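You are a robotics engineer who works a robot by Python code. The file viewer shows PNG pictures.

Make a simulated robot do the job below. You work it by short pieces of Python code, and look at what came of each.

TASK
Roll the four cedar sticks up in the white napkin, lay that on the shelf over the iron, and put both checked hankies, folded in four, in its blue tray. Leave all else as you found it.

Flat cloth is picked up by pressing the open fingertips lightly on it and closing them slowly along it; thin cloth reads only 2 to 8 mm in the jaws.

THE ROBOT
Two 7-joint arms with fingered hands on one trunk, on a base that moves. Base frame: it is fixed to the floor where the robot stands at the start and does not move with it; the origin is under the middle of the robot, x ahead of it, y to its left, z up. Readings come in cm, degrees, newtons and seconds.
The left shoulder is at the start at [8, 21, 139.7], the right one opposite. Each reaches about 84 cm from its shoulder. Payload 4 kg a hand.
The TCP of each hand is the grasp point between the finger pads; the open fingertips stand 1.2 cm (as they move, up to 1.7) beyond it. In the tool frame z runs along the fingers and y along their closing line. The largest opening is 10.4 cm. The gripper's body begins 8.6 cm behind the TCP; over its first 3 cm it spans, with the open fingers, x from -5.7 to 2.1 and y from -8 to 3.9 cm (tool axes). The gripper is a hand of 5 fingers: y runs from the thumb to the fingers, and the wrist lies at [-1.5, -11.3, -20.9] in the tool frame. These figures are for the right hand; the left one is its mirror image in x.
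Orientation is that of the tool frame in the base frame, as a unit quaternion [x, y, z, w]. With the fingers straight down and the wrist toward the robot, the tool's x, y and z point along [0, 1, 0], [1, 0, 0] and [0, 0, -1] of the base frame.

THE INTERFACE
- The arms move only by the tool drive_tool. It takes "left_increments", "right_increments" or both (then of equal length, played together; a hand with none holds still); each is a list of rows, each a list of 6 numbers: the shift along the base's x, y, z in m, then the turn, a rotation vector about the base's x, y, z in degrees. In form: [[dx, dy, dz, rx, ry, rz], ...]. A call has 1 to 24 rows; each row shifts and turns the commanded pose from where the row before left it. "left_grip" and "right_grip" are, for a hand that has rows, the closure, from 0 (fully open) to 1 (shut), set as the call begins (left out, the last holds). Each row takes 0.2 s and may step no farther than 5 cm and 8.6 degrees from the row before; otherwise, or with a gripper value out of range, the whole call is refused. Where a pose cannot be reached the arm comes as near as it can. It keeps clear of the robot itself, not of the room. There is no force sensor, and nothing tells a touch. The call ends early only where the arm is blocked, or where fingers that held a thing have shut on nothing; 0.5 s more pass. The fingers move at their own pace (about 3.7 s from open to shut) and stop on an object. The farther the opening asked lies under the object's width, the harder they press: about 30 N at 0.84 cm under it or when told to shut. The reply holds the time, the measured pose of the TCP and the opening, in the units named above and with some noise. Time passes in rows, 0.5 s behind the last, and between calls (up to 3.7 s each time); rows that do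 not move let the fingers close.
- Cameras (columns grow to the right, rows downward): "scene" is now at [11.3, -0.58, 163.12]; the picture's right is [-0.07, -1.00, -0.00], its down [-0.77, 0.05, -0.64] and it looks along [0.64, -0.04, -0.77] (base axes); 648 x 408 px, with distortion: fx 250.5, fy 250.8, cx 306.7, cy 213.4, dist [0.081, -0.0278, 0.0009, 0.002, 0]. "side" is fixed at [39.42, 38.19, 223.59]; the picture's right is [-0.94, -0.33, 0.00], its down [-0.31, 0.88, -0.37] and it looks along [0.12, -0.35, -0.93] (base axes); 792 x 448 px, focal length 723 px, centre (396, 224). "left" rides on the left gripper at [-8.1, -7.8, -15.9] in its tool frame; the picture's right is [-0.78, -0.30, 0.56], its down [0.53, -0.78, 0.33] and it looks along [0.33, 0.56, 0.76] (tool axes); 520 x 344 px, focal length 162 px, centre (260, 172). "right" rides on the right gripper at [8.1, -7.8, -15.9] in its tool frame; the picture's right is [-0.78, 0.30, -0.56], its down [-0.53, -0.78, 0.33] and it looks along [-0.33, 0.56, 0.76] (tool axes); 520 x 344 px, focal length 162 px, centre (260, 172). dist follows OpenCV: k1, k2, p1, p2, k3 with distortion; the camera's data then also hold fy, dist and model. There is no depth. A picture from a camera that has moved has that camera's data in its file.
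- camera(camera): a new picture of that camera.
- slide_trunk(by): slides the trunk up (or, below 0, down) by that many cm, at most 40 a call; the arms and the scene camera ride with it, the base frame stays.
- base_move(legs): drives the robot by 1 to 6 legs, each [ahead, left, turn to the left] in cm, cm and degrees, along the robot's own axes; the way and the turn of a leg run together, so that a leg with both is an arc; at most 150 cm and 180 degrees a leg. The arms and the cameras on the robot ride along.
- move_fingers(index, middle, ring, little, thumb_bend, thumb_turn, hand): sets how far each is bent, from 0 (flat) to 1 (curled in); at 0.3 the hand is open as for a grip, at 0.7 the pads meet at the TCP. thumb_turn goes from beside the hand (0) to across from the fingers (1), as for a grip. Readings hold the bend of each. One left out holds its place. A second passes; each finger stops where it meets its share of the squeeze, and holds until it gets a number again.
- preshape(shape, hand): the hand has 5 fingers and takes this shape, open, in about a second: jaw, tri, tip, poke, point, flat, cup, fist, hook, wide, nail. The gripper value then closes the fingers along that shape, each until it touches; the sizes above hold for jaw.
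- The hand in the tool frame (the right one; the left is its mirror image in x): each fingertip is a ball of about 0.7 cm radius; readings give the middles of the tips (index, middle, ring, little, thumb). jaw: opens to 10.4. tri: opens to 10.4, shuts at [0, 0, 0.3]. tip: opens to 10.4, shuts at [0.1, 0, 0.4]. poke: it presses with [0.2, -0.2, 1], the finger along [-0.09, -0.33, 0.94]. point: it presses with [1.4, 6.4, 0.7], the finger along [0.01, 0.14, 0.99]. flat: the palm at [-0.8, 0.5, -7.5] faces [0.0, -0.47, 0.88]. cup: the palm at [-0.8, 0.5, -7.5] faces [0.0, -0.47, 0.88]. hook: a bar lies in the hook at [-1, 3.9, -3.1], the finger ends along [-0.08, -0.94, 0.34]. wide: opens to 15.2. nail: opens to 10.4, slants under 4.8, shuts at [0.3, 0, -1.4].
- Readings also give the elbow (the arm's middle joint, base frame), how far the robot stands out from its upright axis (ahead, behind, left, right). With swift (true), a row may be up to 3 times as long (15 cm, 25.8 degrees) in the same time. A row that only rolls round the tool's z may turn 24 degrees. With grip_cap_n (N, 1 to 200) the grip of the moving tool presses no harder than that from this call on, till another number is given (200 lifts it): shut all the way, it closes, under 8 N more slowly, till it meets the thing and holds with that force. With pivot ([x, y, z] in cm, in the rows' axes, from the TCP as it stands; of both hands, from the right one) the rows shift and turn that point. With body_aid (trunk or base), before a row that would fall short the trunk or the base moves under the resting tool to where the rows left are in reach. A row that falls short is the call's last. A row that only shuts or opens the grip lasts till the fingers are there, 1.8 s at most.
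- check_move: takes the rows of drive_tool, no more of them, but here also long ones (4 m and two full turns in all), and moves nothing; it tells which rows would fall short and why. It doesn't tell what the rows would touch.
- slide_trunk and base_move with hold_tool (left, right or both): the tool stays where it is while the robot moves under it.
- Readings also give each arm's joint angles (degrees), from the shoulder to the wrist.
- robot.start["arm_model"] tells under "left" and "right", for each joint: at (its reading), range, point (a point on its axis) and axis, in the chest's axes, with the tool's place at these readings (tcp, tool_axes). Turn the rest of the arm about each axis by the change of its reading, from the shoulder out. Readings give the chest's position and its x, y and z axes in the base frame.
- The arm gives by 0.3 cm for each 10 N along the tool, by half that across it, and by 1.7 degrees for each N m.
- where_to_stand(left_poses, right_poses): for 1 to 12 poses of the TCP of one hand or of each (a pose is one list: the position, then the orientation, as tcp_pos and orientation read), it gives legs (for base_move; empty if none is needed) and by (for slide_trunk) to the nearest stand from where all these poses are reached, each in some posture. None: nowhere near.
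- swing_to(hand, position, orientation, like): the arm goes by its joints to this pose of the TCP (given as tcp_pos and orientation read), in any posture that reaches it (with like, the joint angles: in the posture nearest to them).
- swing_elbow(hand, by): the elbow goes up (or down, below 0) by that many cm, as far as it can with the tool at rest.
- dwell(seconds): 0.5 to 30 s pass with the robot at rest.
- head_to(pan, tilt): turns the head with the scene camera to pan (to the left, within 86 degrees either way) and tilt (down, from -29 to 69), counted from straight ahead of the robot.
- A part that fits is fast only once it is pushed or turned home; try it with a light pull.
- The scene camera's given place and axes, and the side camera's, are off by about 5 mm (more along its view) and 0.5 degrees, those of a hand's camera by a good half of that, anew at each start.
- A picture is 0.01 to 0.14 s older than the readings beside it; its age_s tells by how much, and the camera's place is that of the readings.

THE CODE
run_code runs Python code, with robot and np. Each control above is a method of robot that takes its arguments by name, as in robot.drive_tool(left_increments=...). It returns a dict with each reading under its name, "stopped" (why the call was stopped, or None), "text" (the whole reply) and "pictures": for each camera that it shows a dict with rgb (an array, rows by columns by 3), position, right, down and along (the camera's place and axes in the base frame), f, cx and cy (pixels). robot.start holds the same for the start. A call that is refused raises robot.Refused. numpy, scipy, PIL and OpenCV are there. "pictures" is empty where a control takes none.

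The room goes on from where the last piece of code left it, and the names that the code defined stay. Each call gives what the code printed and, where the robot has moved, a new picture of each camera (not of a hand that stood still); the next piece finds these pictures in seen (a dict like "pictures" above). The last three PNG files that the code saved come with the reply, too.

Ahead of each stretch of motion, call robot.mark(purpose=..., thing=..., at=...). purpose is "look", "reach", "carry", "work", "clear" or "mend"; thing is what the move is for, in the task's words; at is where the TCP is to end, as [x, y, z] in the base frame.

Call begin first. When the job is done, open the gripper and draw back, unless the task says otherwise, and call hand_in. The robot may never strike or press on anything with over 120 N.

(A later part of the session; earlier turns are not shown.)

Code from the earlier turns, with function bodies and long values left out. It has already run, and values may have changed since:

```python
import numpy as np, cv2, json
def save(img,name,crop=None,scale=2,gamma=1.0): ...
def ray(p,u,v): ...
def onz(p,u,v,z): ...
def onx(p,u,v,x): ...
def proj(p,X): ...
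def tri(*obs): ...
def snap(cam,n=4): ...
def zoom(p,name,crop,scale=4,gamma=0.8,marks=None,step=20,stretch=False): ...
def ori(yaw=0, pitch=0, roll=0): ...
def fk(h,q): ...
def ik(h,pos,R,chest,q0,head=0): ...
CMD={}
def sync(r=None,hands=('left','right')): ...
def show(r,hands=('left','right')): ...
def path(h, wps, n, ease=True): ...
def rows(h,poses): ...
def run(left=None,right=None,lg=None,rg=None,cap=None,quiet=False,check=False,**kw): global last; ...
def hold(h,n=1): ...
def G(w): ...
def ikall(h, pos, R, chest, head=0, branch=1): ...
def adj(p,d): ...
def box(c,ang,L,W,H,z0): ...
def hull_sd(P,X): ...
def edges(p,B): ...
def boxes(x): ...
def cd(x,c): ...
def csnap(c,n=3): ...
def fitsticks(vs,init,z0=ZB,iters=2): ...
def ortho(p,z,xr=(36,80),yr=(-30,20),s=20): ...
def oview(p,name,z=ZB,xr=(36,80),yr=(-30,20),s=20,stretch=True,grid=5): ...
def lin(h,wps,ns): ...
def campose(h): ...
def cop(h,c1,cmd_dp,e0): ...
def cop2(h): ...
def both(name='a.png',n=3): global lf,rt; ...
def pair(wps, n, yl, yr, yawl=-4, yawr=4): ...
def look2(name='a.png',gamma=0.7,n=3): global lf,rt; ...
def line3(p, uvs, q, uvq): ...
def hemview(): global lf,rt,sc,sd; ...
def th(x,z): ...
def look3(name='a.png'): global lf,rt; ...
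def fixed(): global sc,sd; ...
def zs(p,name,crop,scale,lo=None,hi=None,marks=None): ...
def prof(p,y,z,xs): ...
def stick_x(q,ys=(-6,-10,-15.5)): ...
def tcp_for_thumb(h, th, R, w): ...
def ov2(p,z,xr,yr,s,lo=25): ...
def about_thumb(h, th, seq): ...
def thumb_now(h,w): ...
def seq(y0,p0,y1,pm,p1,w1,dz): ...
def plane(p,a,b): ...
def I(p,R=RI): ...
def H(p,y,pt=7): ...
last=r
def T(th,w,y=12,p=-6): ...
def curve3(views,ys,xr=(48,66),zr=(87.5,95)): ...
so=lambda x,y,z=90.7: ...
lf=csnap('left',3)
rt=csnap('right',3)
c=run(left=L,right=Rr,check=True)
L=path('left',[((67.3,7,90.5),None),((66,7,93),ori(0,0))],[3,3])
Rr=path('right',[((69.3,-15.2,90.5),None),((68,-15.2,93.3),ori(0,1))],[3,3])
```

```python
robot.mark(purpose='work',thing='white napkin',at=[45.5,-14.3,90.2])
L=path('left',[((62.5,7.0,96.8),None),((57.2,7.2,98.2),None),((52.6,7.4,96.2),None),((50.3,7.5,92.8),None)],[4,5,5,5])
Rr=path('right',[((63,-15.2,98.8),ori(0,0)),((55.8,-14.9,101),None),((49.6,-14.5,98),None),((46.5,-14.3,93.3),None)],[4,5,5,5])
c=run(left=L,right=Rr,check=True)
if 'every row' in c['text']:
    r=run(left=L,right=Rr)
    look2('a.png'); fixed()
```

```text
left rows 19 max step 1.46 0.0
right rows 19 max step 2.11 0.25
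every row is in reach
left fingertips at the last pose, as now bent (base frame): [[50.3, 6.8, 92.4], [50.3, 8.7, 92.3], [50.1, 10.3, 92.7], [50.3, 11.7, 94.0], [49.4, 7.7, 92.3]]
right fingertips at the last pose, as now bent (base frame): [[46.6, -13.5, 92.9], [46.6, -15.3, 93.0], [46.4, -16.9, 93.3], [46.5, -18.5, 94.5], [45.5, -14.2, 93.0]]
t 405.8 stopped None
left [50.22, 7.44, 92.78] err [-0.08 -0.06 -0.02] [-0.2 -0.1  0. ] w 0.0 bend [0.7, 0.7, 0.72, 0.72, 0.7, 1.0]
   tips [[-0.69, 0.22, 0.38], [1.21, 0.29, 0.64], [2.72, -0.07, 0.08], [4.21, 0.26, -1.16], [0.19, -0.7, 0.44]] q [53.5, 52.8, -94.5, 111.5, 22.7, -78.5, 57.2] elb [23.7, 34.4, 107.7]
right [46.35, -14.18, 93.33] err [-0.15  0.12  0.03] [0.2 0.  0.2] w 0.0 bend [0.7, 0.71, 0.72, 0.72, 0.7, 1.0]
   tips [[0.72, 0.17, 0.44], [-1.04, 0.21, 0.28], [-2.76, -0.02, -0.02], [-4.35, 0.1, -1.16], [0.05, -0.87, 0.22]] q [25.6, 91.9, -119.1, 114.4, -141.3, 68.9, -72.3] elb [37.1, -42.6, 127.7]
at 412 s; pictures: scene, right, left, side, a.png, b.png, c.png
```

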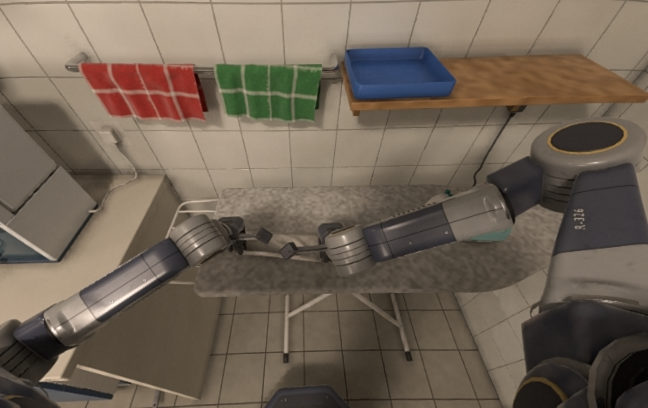

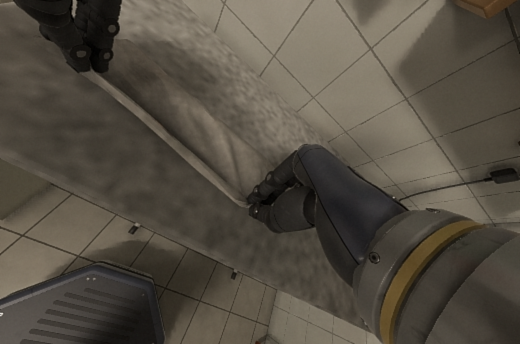

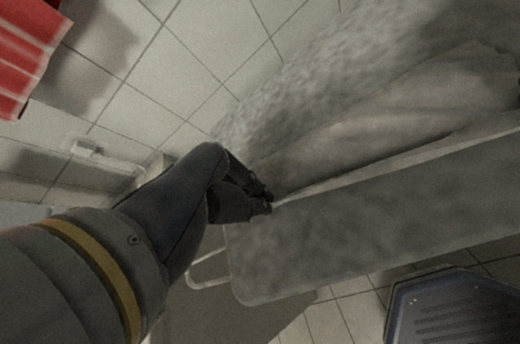

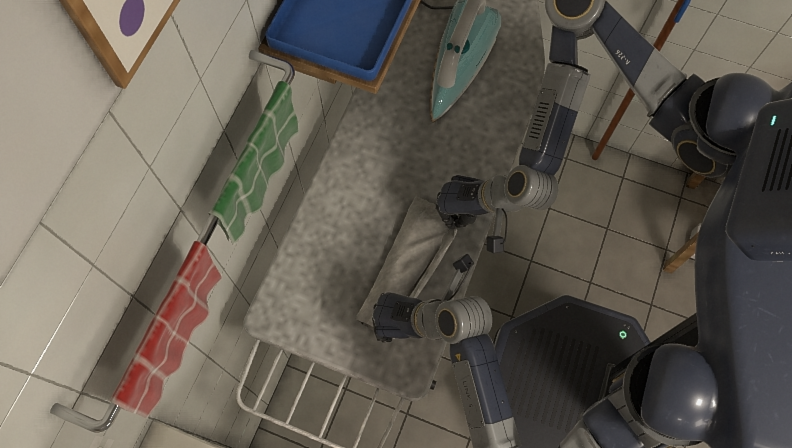

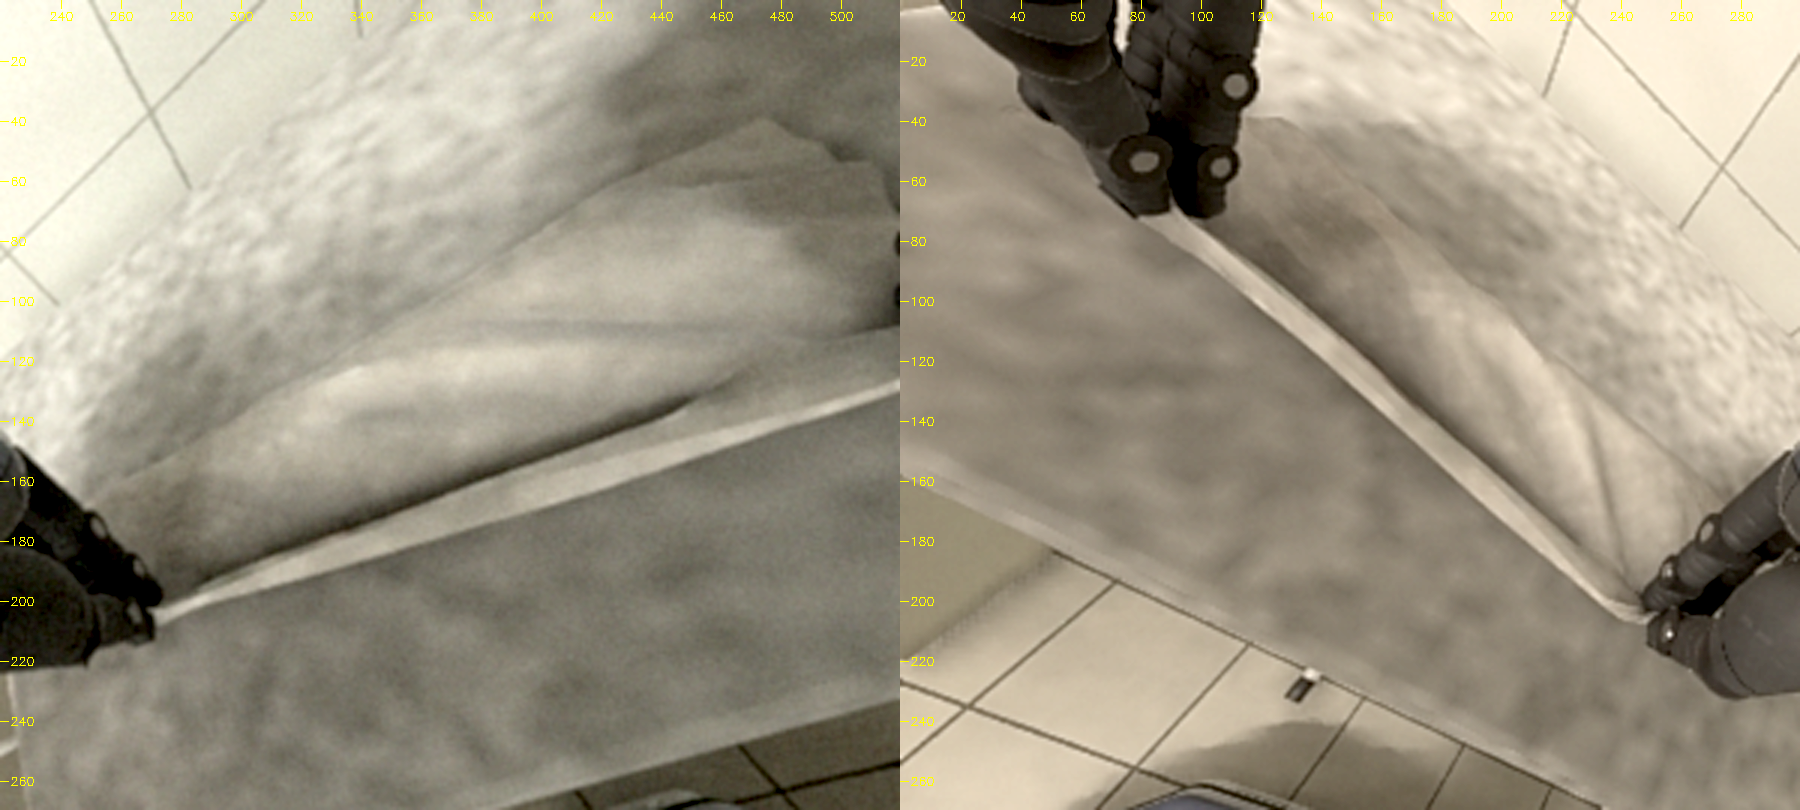

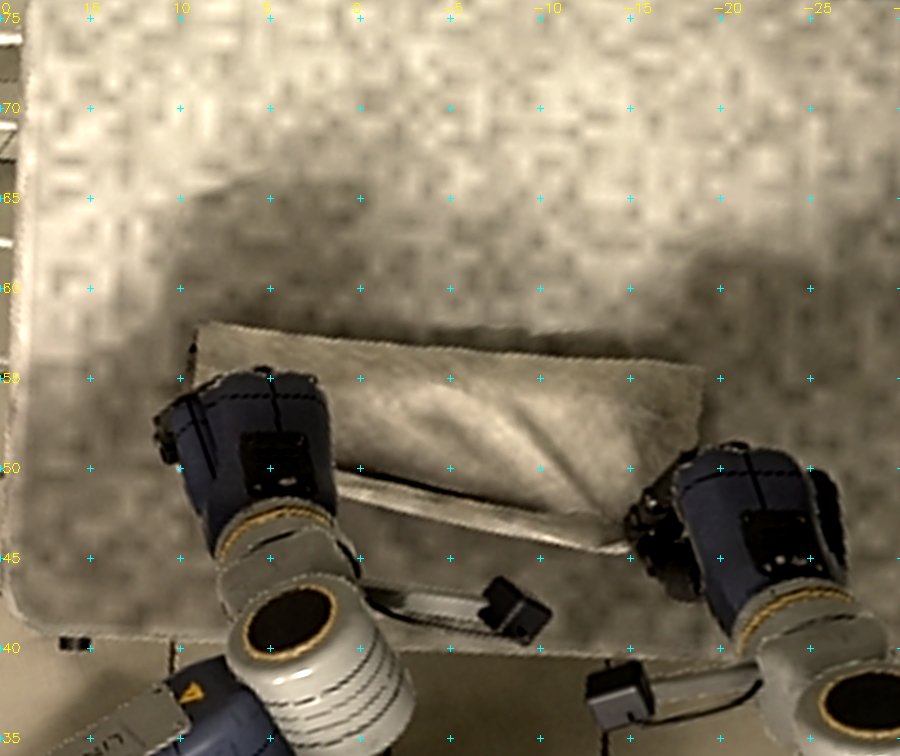

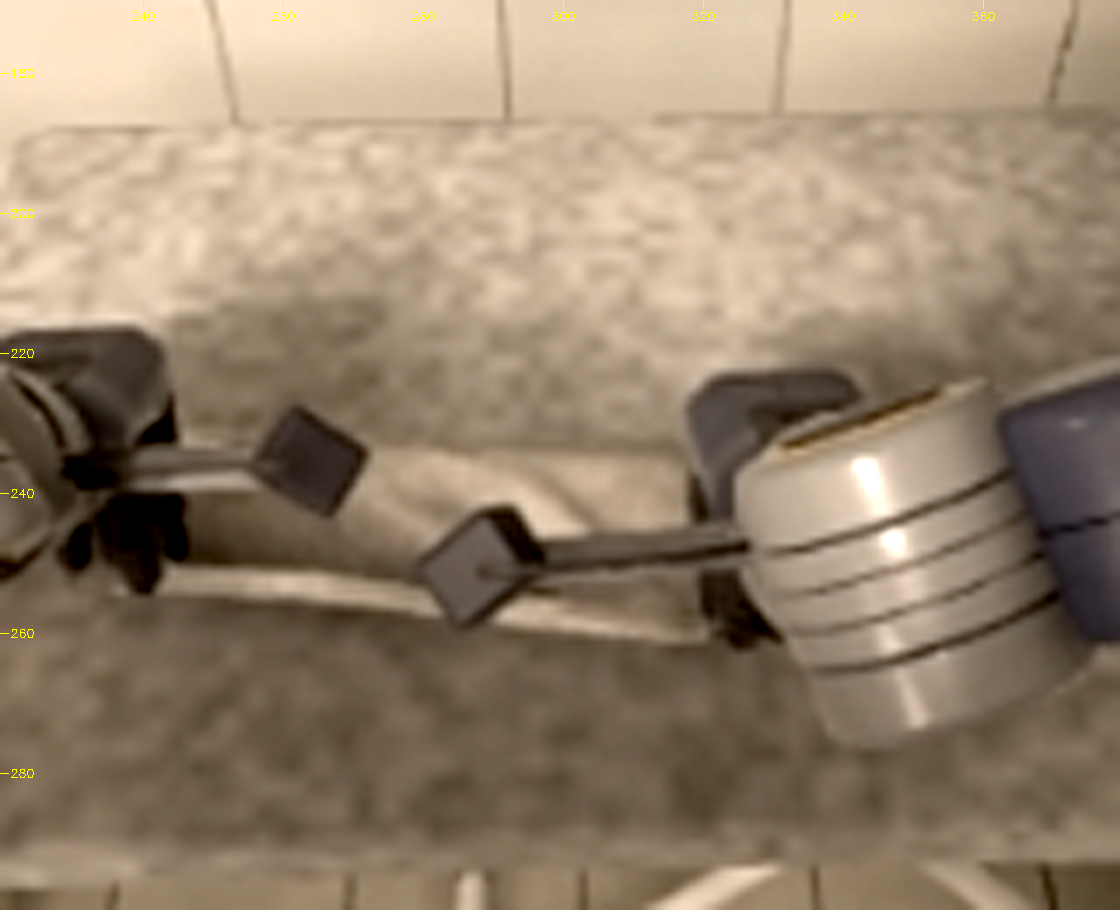

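```python
robot.mark(purpose='work',thing='white napkin',at=[44.8,-14.3,89.8])
L=path('left',[((48.9,7.5,91.0),None),((48.1,7.5,89.8),None)],[3,3])
Rr=path('right',[((45.4,-14.3,91.2),None),((44.8,-14.3,89.8),None)],[3,3])
r=run(left=L,right=Rr)
both('a.png',n=2); fixed()
```

```text
t 413.9 stopped None
left [47.99, 7.46, 89.77] err [-0.11 -0.04 -0.03] [-0.2 -0.1  0.2] w 0.0 bend [0.7, 0.7, 0.72, 0.72, 0.7, 1.0]
   tips [[-0.69, 0.22, 0.38], [1.21, 0.29, 0.64], [2.72, -0.07, 0.08], [4.21, 0.26, -1.16], [0.19, -0.7, 0.44]] q [59.1, 48.6, -102.5, 112.9, 16.2, -75.6, 58.8] elb [21.1, 34.5, 106.2]
right [44.65, -14.21, 89.86] err [-0.15  0.09  0.06] [0.2 0.  0.2] w 0.0 bend [0.7, 0.71, 0.72, 0.72, 0.7, 1.0]
   tips [[0.72, 0.17, 0.44], [-1.04, 0.21, 0.28], [-2.76, -0.02, -0.02], [-4.35, 0.1, -1.16], [0.05, -0.87, 0.22]] q [24.4, 86.4, -124.3, 113.9, -148.9, 69.9, -67.5] elb [37.5, -42.0, 124.9]
at 419 s; pictures: scene, right, left, side, a.png, b.png, c.png
```

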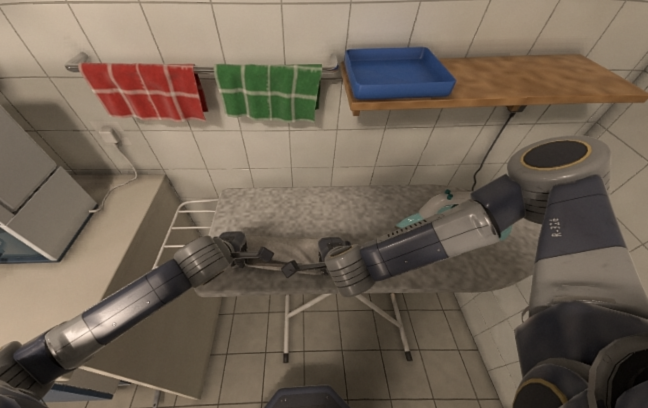

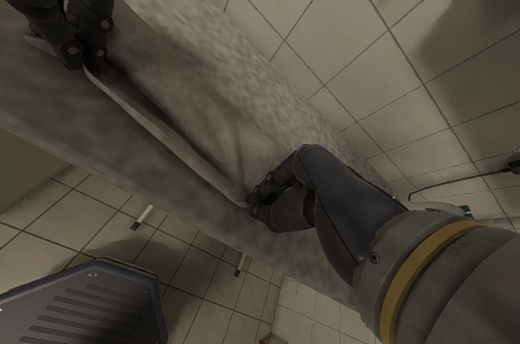

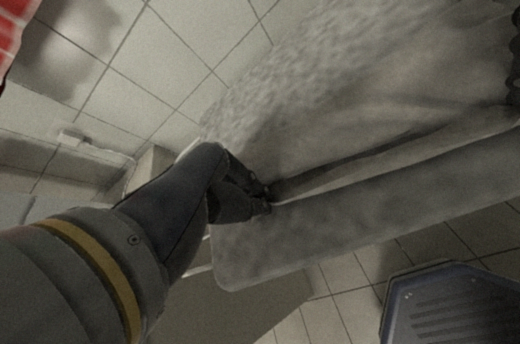

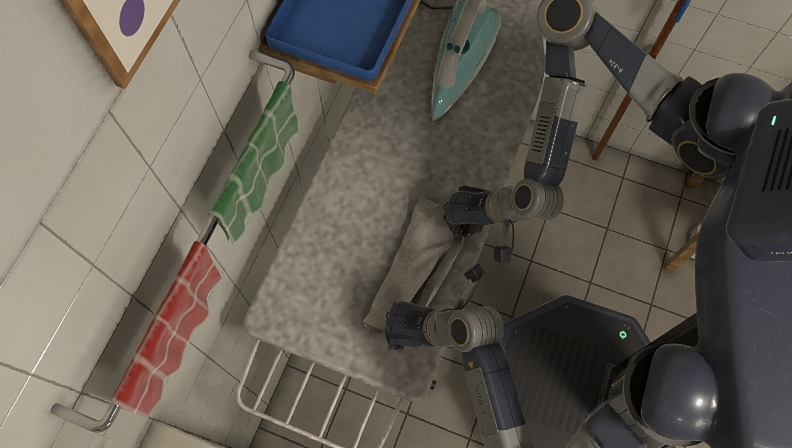

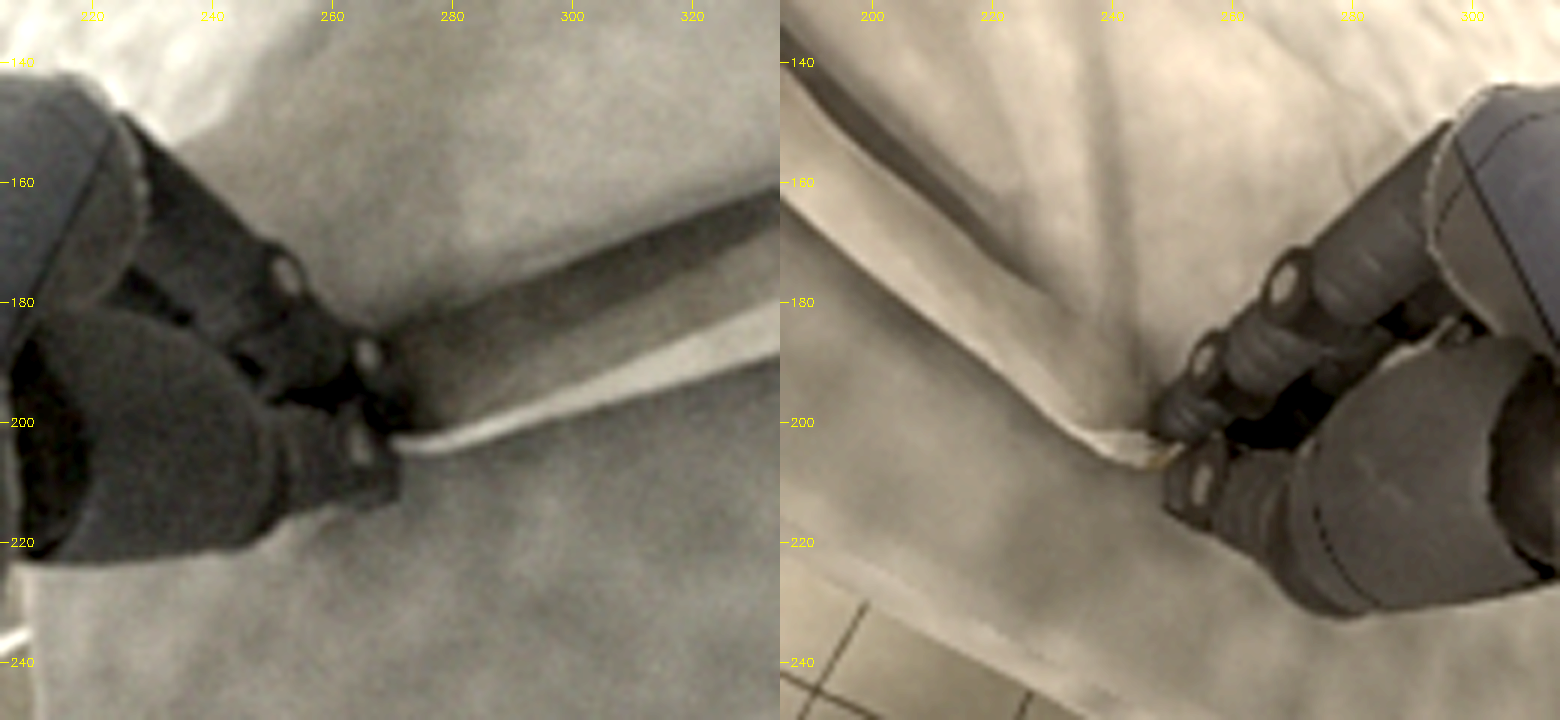

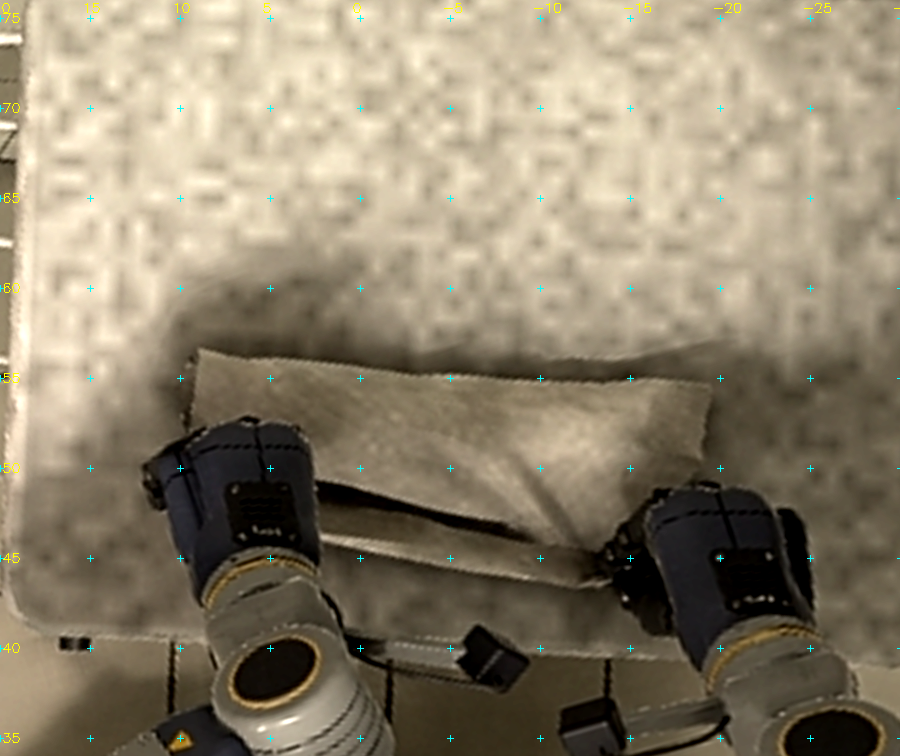

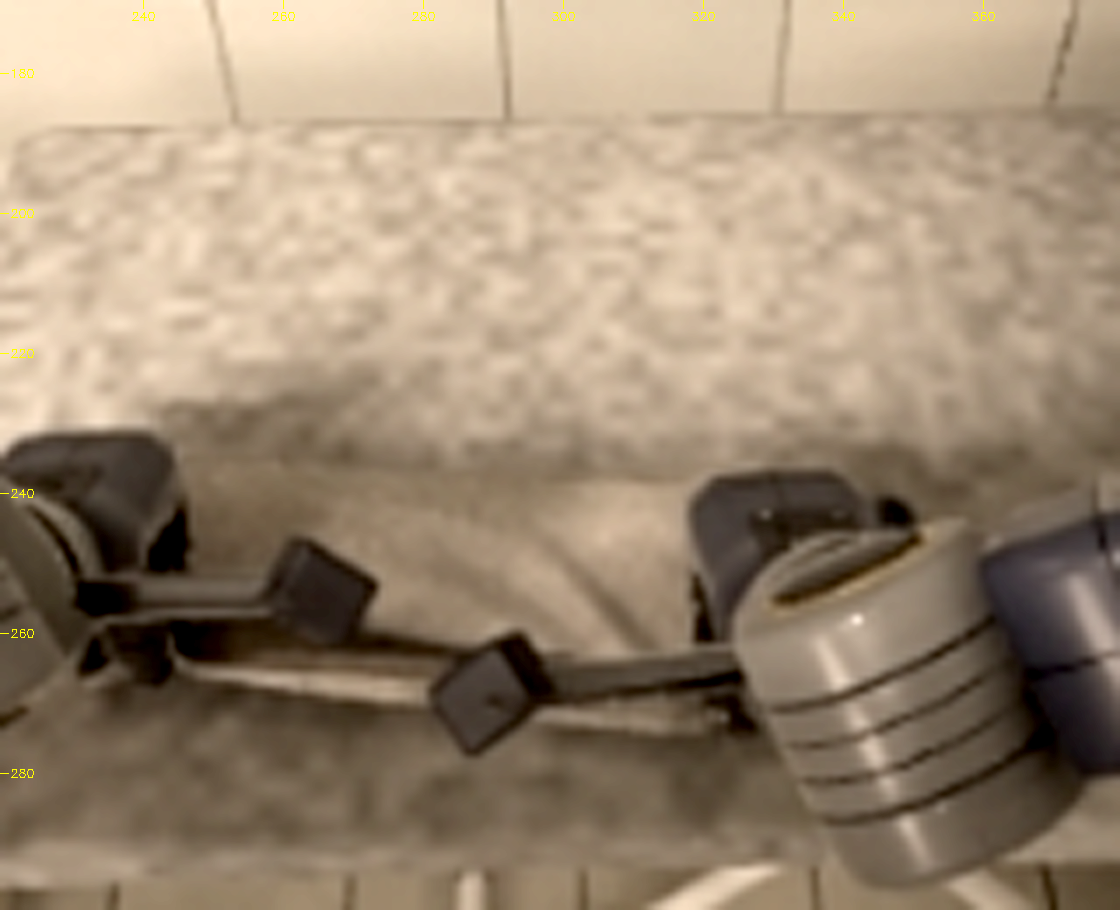

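```python
lf=csnap('left',3); rt=csnap('right',3)
zoom(lf,'a.png',(220,0,520,250),5,stretch=True,gamma=.8)
zoom(rt,'b.png',(0,0,300,250),5,stretch=True,gamma=.8)
```

```text
at 425 s; pictures: a.png, b.png
```

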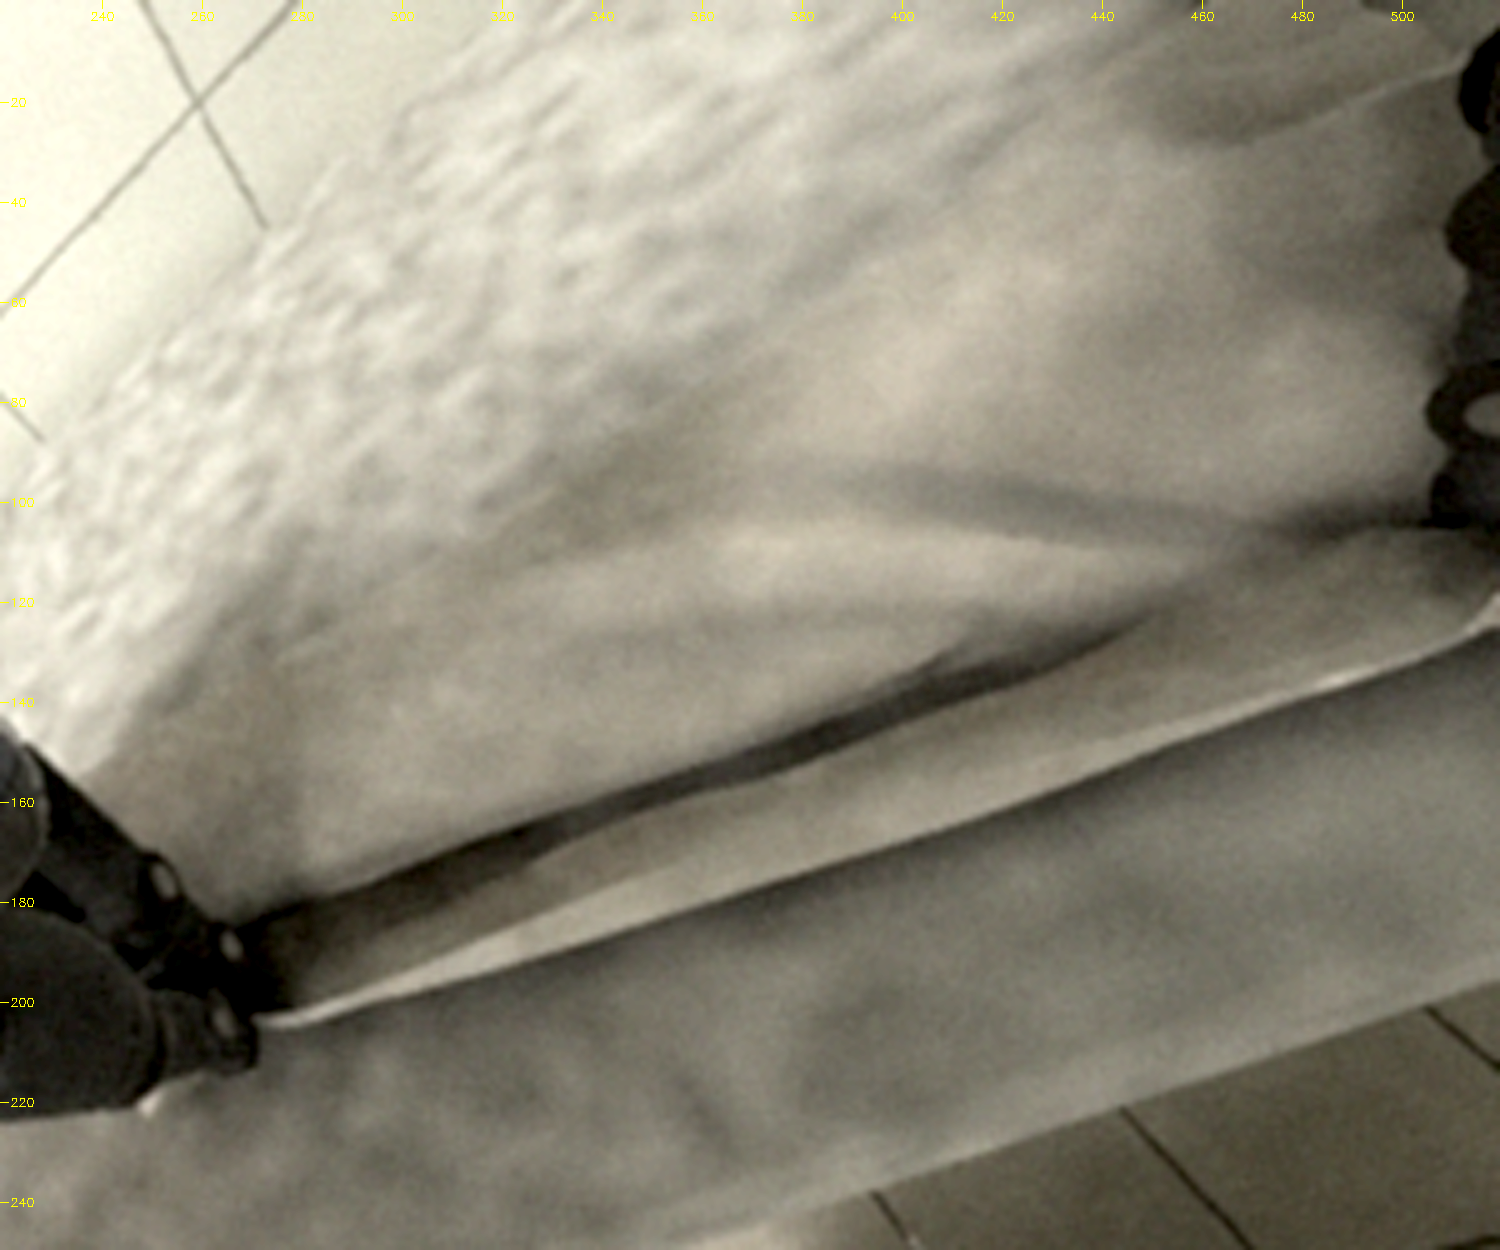

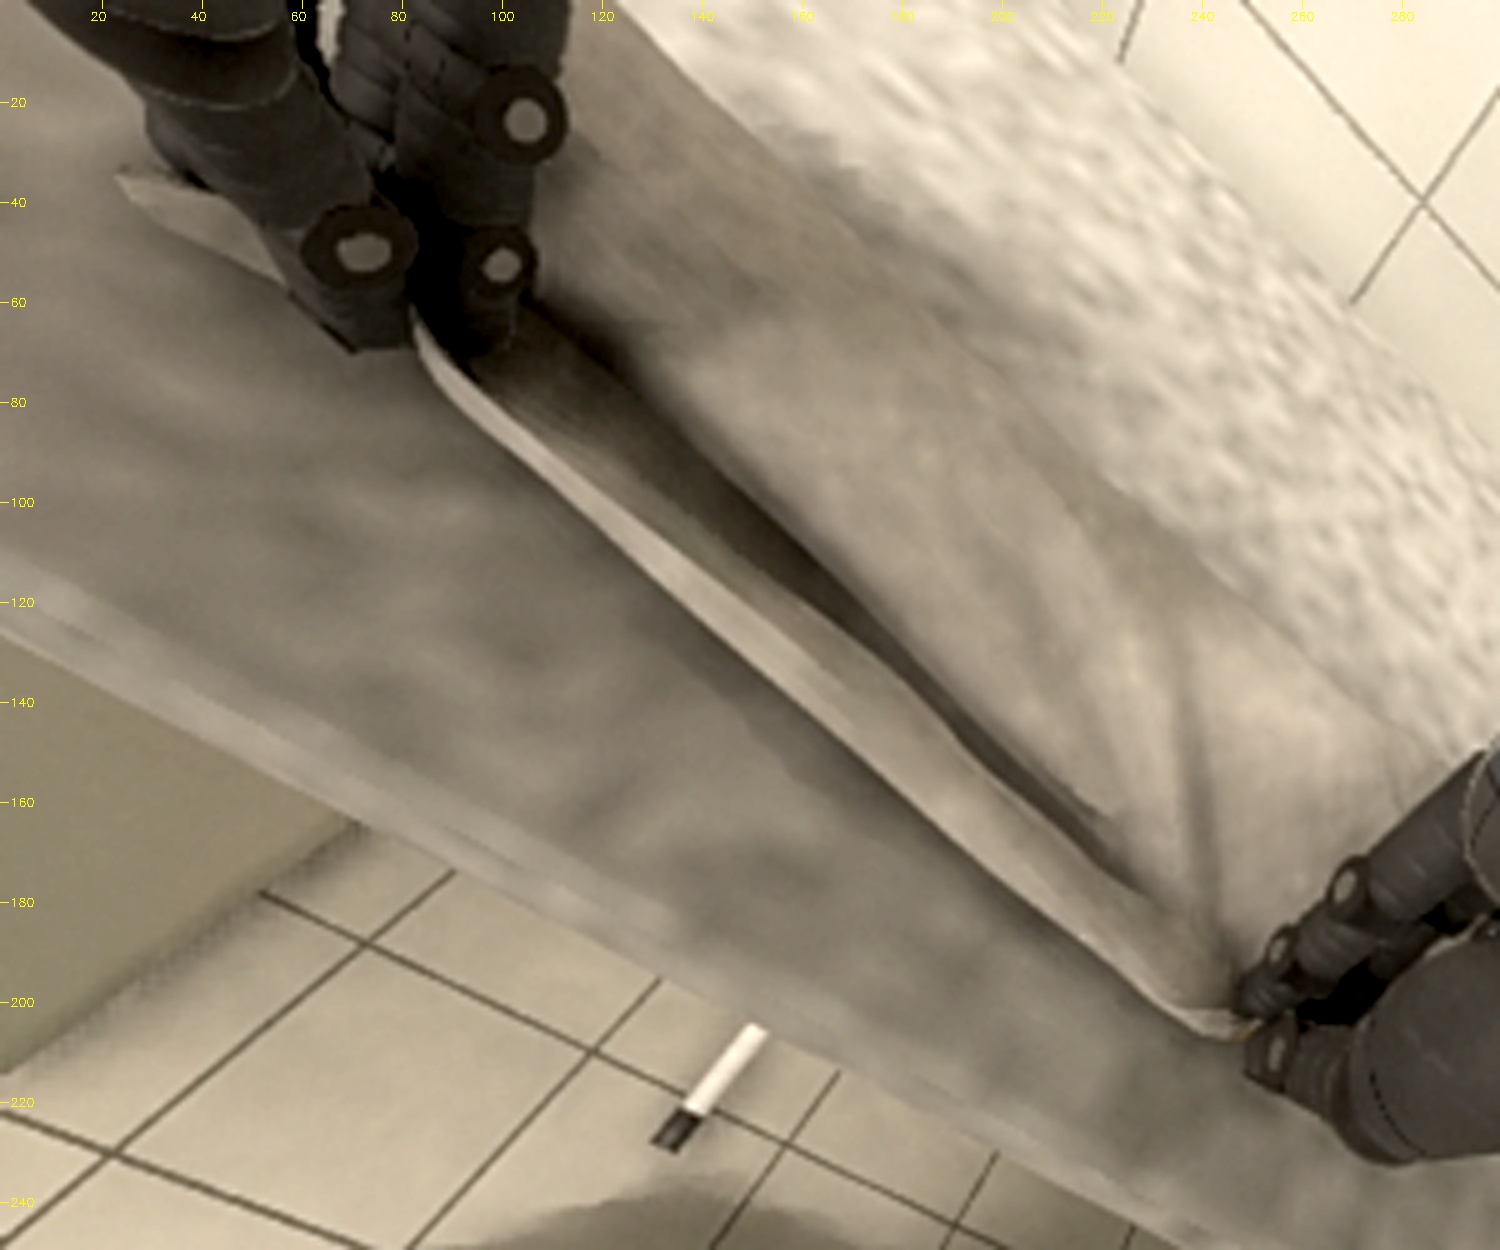

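```python
robot.mark(purpose='work',thing='white napkin',at=[45.6,7.8,89.9])
L=path('left',[((45.6,7.8,89.9),None)],5)
r=run(left=L)
sd=csnap('side',2); oview(sd,'b.png',88.2,(34,66),(-25,15),24,True)
rt=csnap('right',2); zoom(rt,'a.png',(0,0,300,250),4,stretch=True,gamma=.8)
```

```text
t 426.4 stopped None
left [45.46, 7.79, 89.93] err [-0.14 -0.01  0.03] [-0.2 -0.1  0.2] w 0.0 bend [0.7, 0.7, 0.72, 0.72, 0.7, 1.0]
   tips [[-0.69, 0.22, 0.38], [1.21, 0.29, 0.64], [2.72, -0.07, 0.08], [4.21, 0.26, -1.16], [0.11, -0.64, 0.36]] q [63.7, 48.7, -107.6, 117.8, 14.2, -76.6, 60.7] elb [19.5, 35.3, 106.4]
at 428 s; pictures: scene, left, side, b.png, a.png
```

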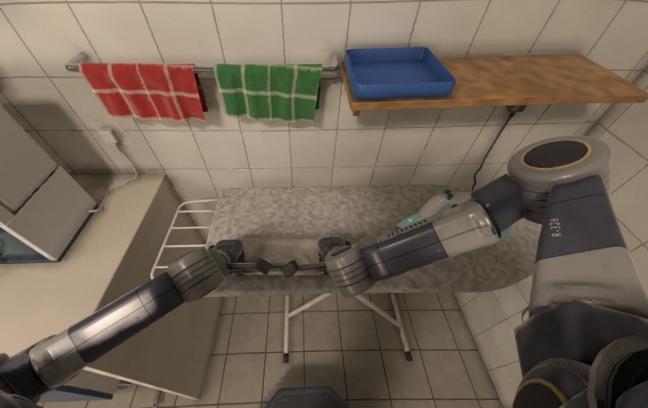

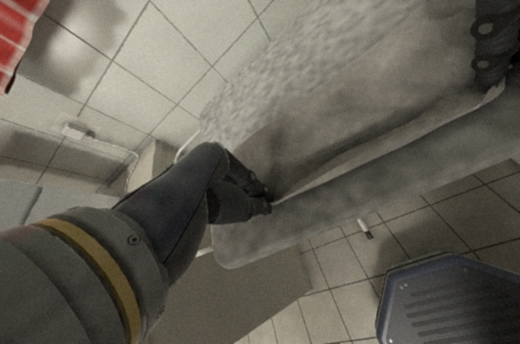

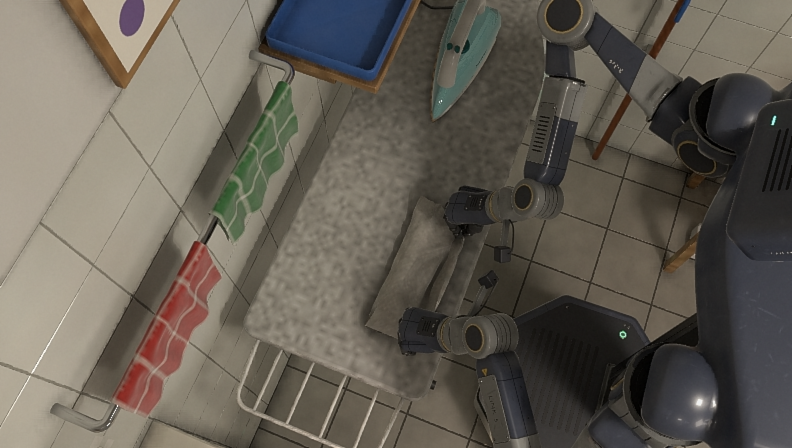

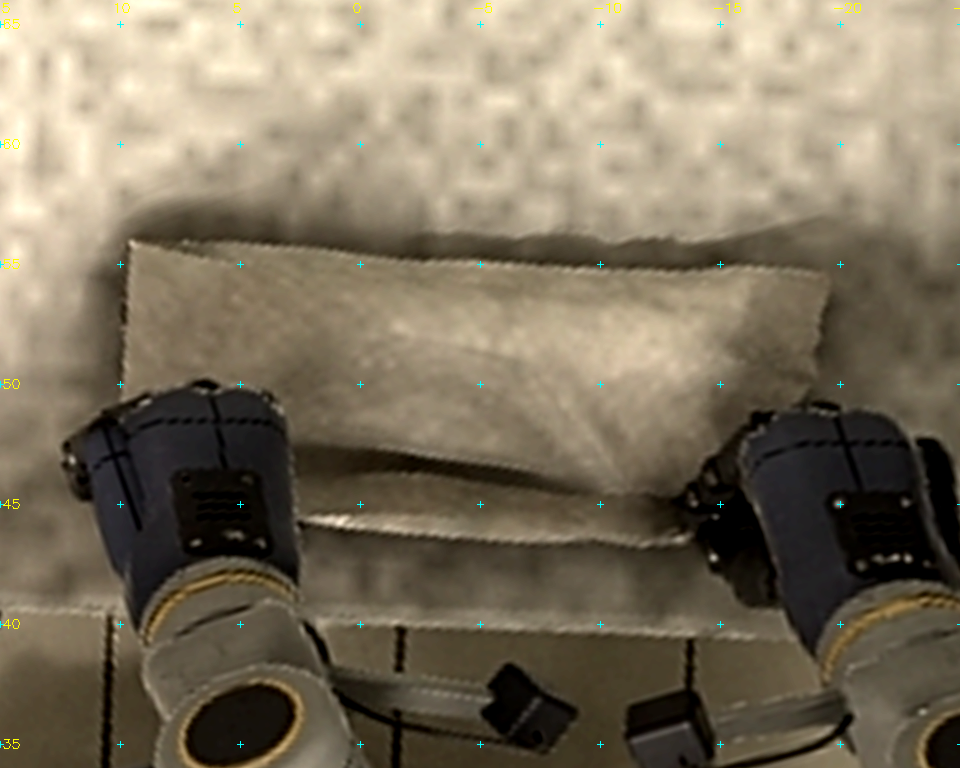

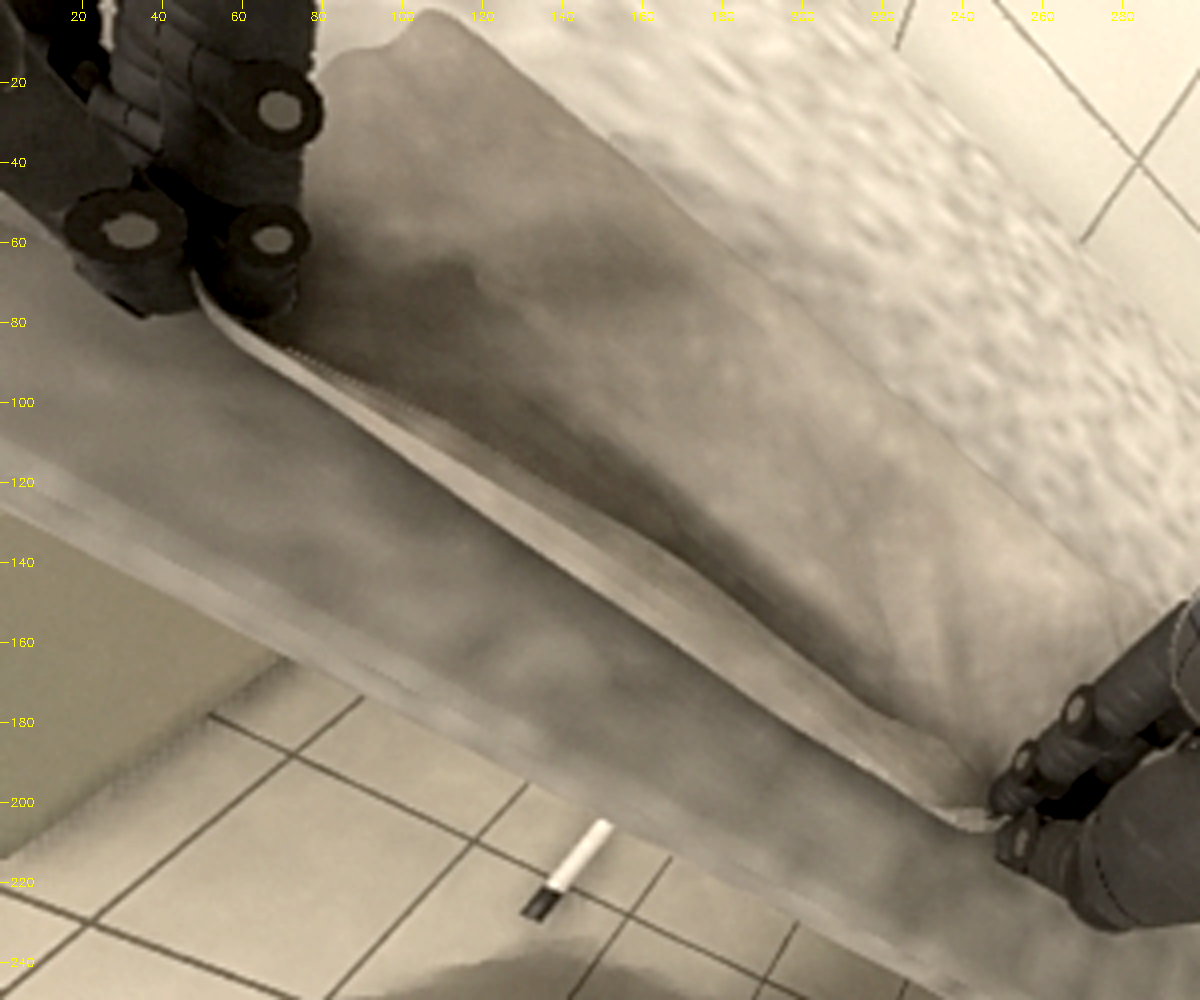

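```python
robot.mark(purpose='clear',thing='white napkin',at=[44,-12,99])
L=lin('left',[((45.2,7.8,89.9),None),((44.0,7.8,89.9),None),((42.6,7.8,90.1),None)],[3,4,3])
Rr=lin('right',[((44.5,-14.3,89.8),None),((43.3,-14.3,89.8),None),((41.9,-14.3,90.1),None)],[3,4,3])
L+=[((np.array([42.3,8.0,91.5])),L[-1][1]),((np.array([42.5,8.6,93.5])),L[-1][1]),((np.array([43,9.5,95.5])),L[-1][1]),((np.array([43.5,10.5,97])),L[-1][1])]
Rr+=[((np.array([41.7,-14.3,91.5])),Rr[-1][1]),((np.array([42,-14,93.5])),Rr[-1][1]),((np.array([43,-13.3,95.5])),Rr[-1][1]),((np.array([44,-12.5,97])),Rr[-1][1])]
c=run(left=L,right=Rr,check=True)
if 'every row' in c['text']:
    r=run(left=L,right=Rr,lg=G(2.6),rg=G(2.6))
    look2('a.png'); fixed()
print({k:v for k,v in last.items() if k not in('text','pictures')})
```

```text
left rows 14 max step 2.25 0.0
right rows 14 max step 2.34 0.0
every row is in reach
left fingertips at the last pose, as now bent (base frame): [[43.5, 9.8, 96.6], [43.6, 11.7, 96.4], [43.3, 13.3, 96.9], [43.5, 14.7, 98.2], [42.7, 10.7, 96.6]]
right fingertips at the last pose, as now bent (base frame): [[44.1, -11.7, 96.6], [44.1, -13.5, 96.7], [43.9, -15.1, 97.0], [44.0, -16.7, 98.2], [43.0, -12.4, 96.7]]
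t 433.3 stopped None
left [43.37, 10.49, 96.98] err [-0.13 -0.01 -0.02] [-0.2  0.   0.2] w 2.7 bend [0.6, 0.6, 0.6, 0.6, 0.6, 1.0]
   tips [[-0.68, 1.98, 0.47], [1.13, 2.04, 0.36], [2.84, 2.06, 0.13], [4.28, 2.15, -1.27], [0.0, -2.12, 0.3]] q [67.5, 53.9, -97.7, 128.9, 25.4, -86.0, 55.7] elb [18.6, 37.2, 108.4]
right [43.83, -12.47, 97.01] err [-0.17  0.03  0.01] [0.1 0.1 0.2] w 2.59 bend [0.6, 0.6, 0.6, 0.6, 0.6, 1.0]
   tips [[0.57, 2.0, 0.42], [-1.1, 2.0, 0.38], [-2.69, 2.13, -0.03], [-4.22, 2.23, -1.21], [0.0, -2.21, 0.3]] q [23.3, 94.4, -112.6, 119.7, -135.6, 76.5, -71.5] elb [37.5, -41.6, 128.9]
{'stopped': None, 'time': 433.3, 'left_tcp_pos': [43.37, 10.49, 96.98], 'left_orientation': [0.706, 0.708, -0.001, 0.001], 'left_gripper_width': 2.7, 'left_shape': 'jaw', 'left_bend': [0.6, 0.6, 0.6, 0.6, 0.6, 1.0], 'left_fingertips': [[-0.68, 1.98, 0.47], [1.13, 2.04, 0.36], [2.84, 2.06, 0.13], [4.28, 2.15, -1.27], [0.0, -2.12, 0.3]], 'left_joint angles': [67.5, 53.9, -97.7, 128.9, 25.4, -86.0, 55.7], 'left_elbow': [18.6, 37.2, 108.4], 'right_tcp_pos': [43.83, -12.47, 97.01], 'right_orientation': [0.706, 0.708, 0.0, -0.001], 'right_gripper_width': 2.59, 'right_shape': 'jaw', 'right_bend': [0.6, 0.6, 0.6, 0.6, 0.6, 1.0], 'right_fingertips': [[0.57, 2.0, 0.42], [-1.1, 2.0, 0.38], [-2.69, 2.13, -0.03], [-4.22, 2.23, -1.21], [0.0, -2.21, 0.3]], 'right_joint angles': [23.3, 94.4, -112.6, 119.7, -135.6, 76.5, -71.5], 'right_elbow': [37.5, -41.6, 128.9], "left joints allow a turn about the tool's z of": [240.0, -30.0], "right joints allow a turn about the tool's z of": [290.0, -40.0], 'trunk travel left (down, up)': [-63.2, 20.8], 'robot x, y, heading': [2.9, -7.04, -0.2], 'stands out': [47.0, 27.0, 52.0, 42.0], 'chest position': [3.21, -6.96, 125.8], 'chest axes': [[1.0, -0.0032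, -0.0023], [0.0032, 1.0, -0.0005], [0.0023, 0.0004, 1.0]], 'head pan, tilt': [-3.8, 50.0]}
at 433 s; pictures: scene, right, left, side, a.png, b.png, c.png
```

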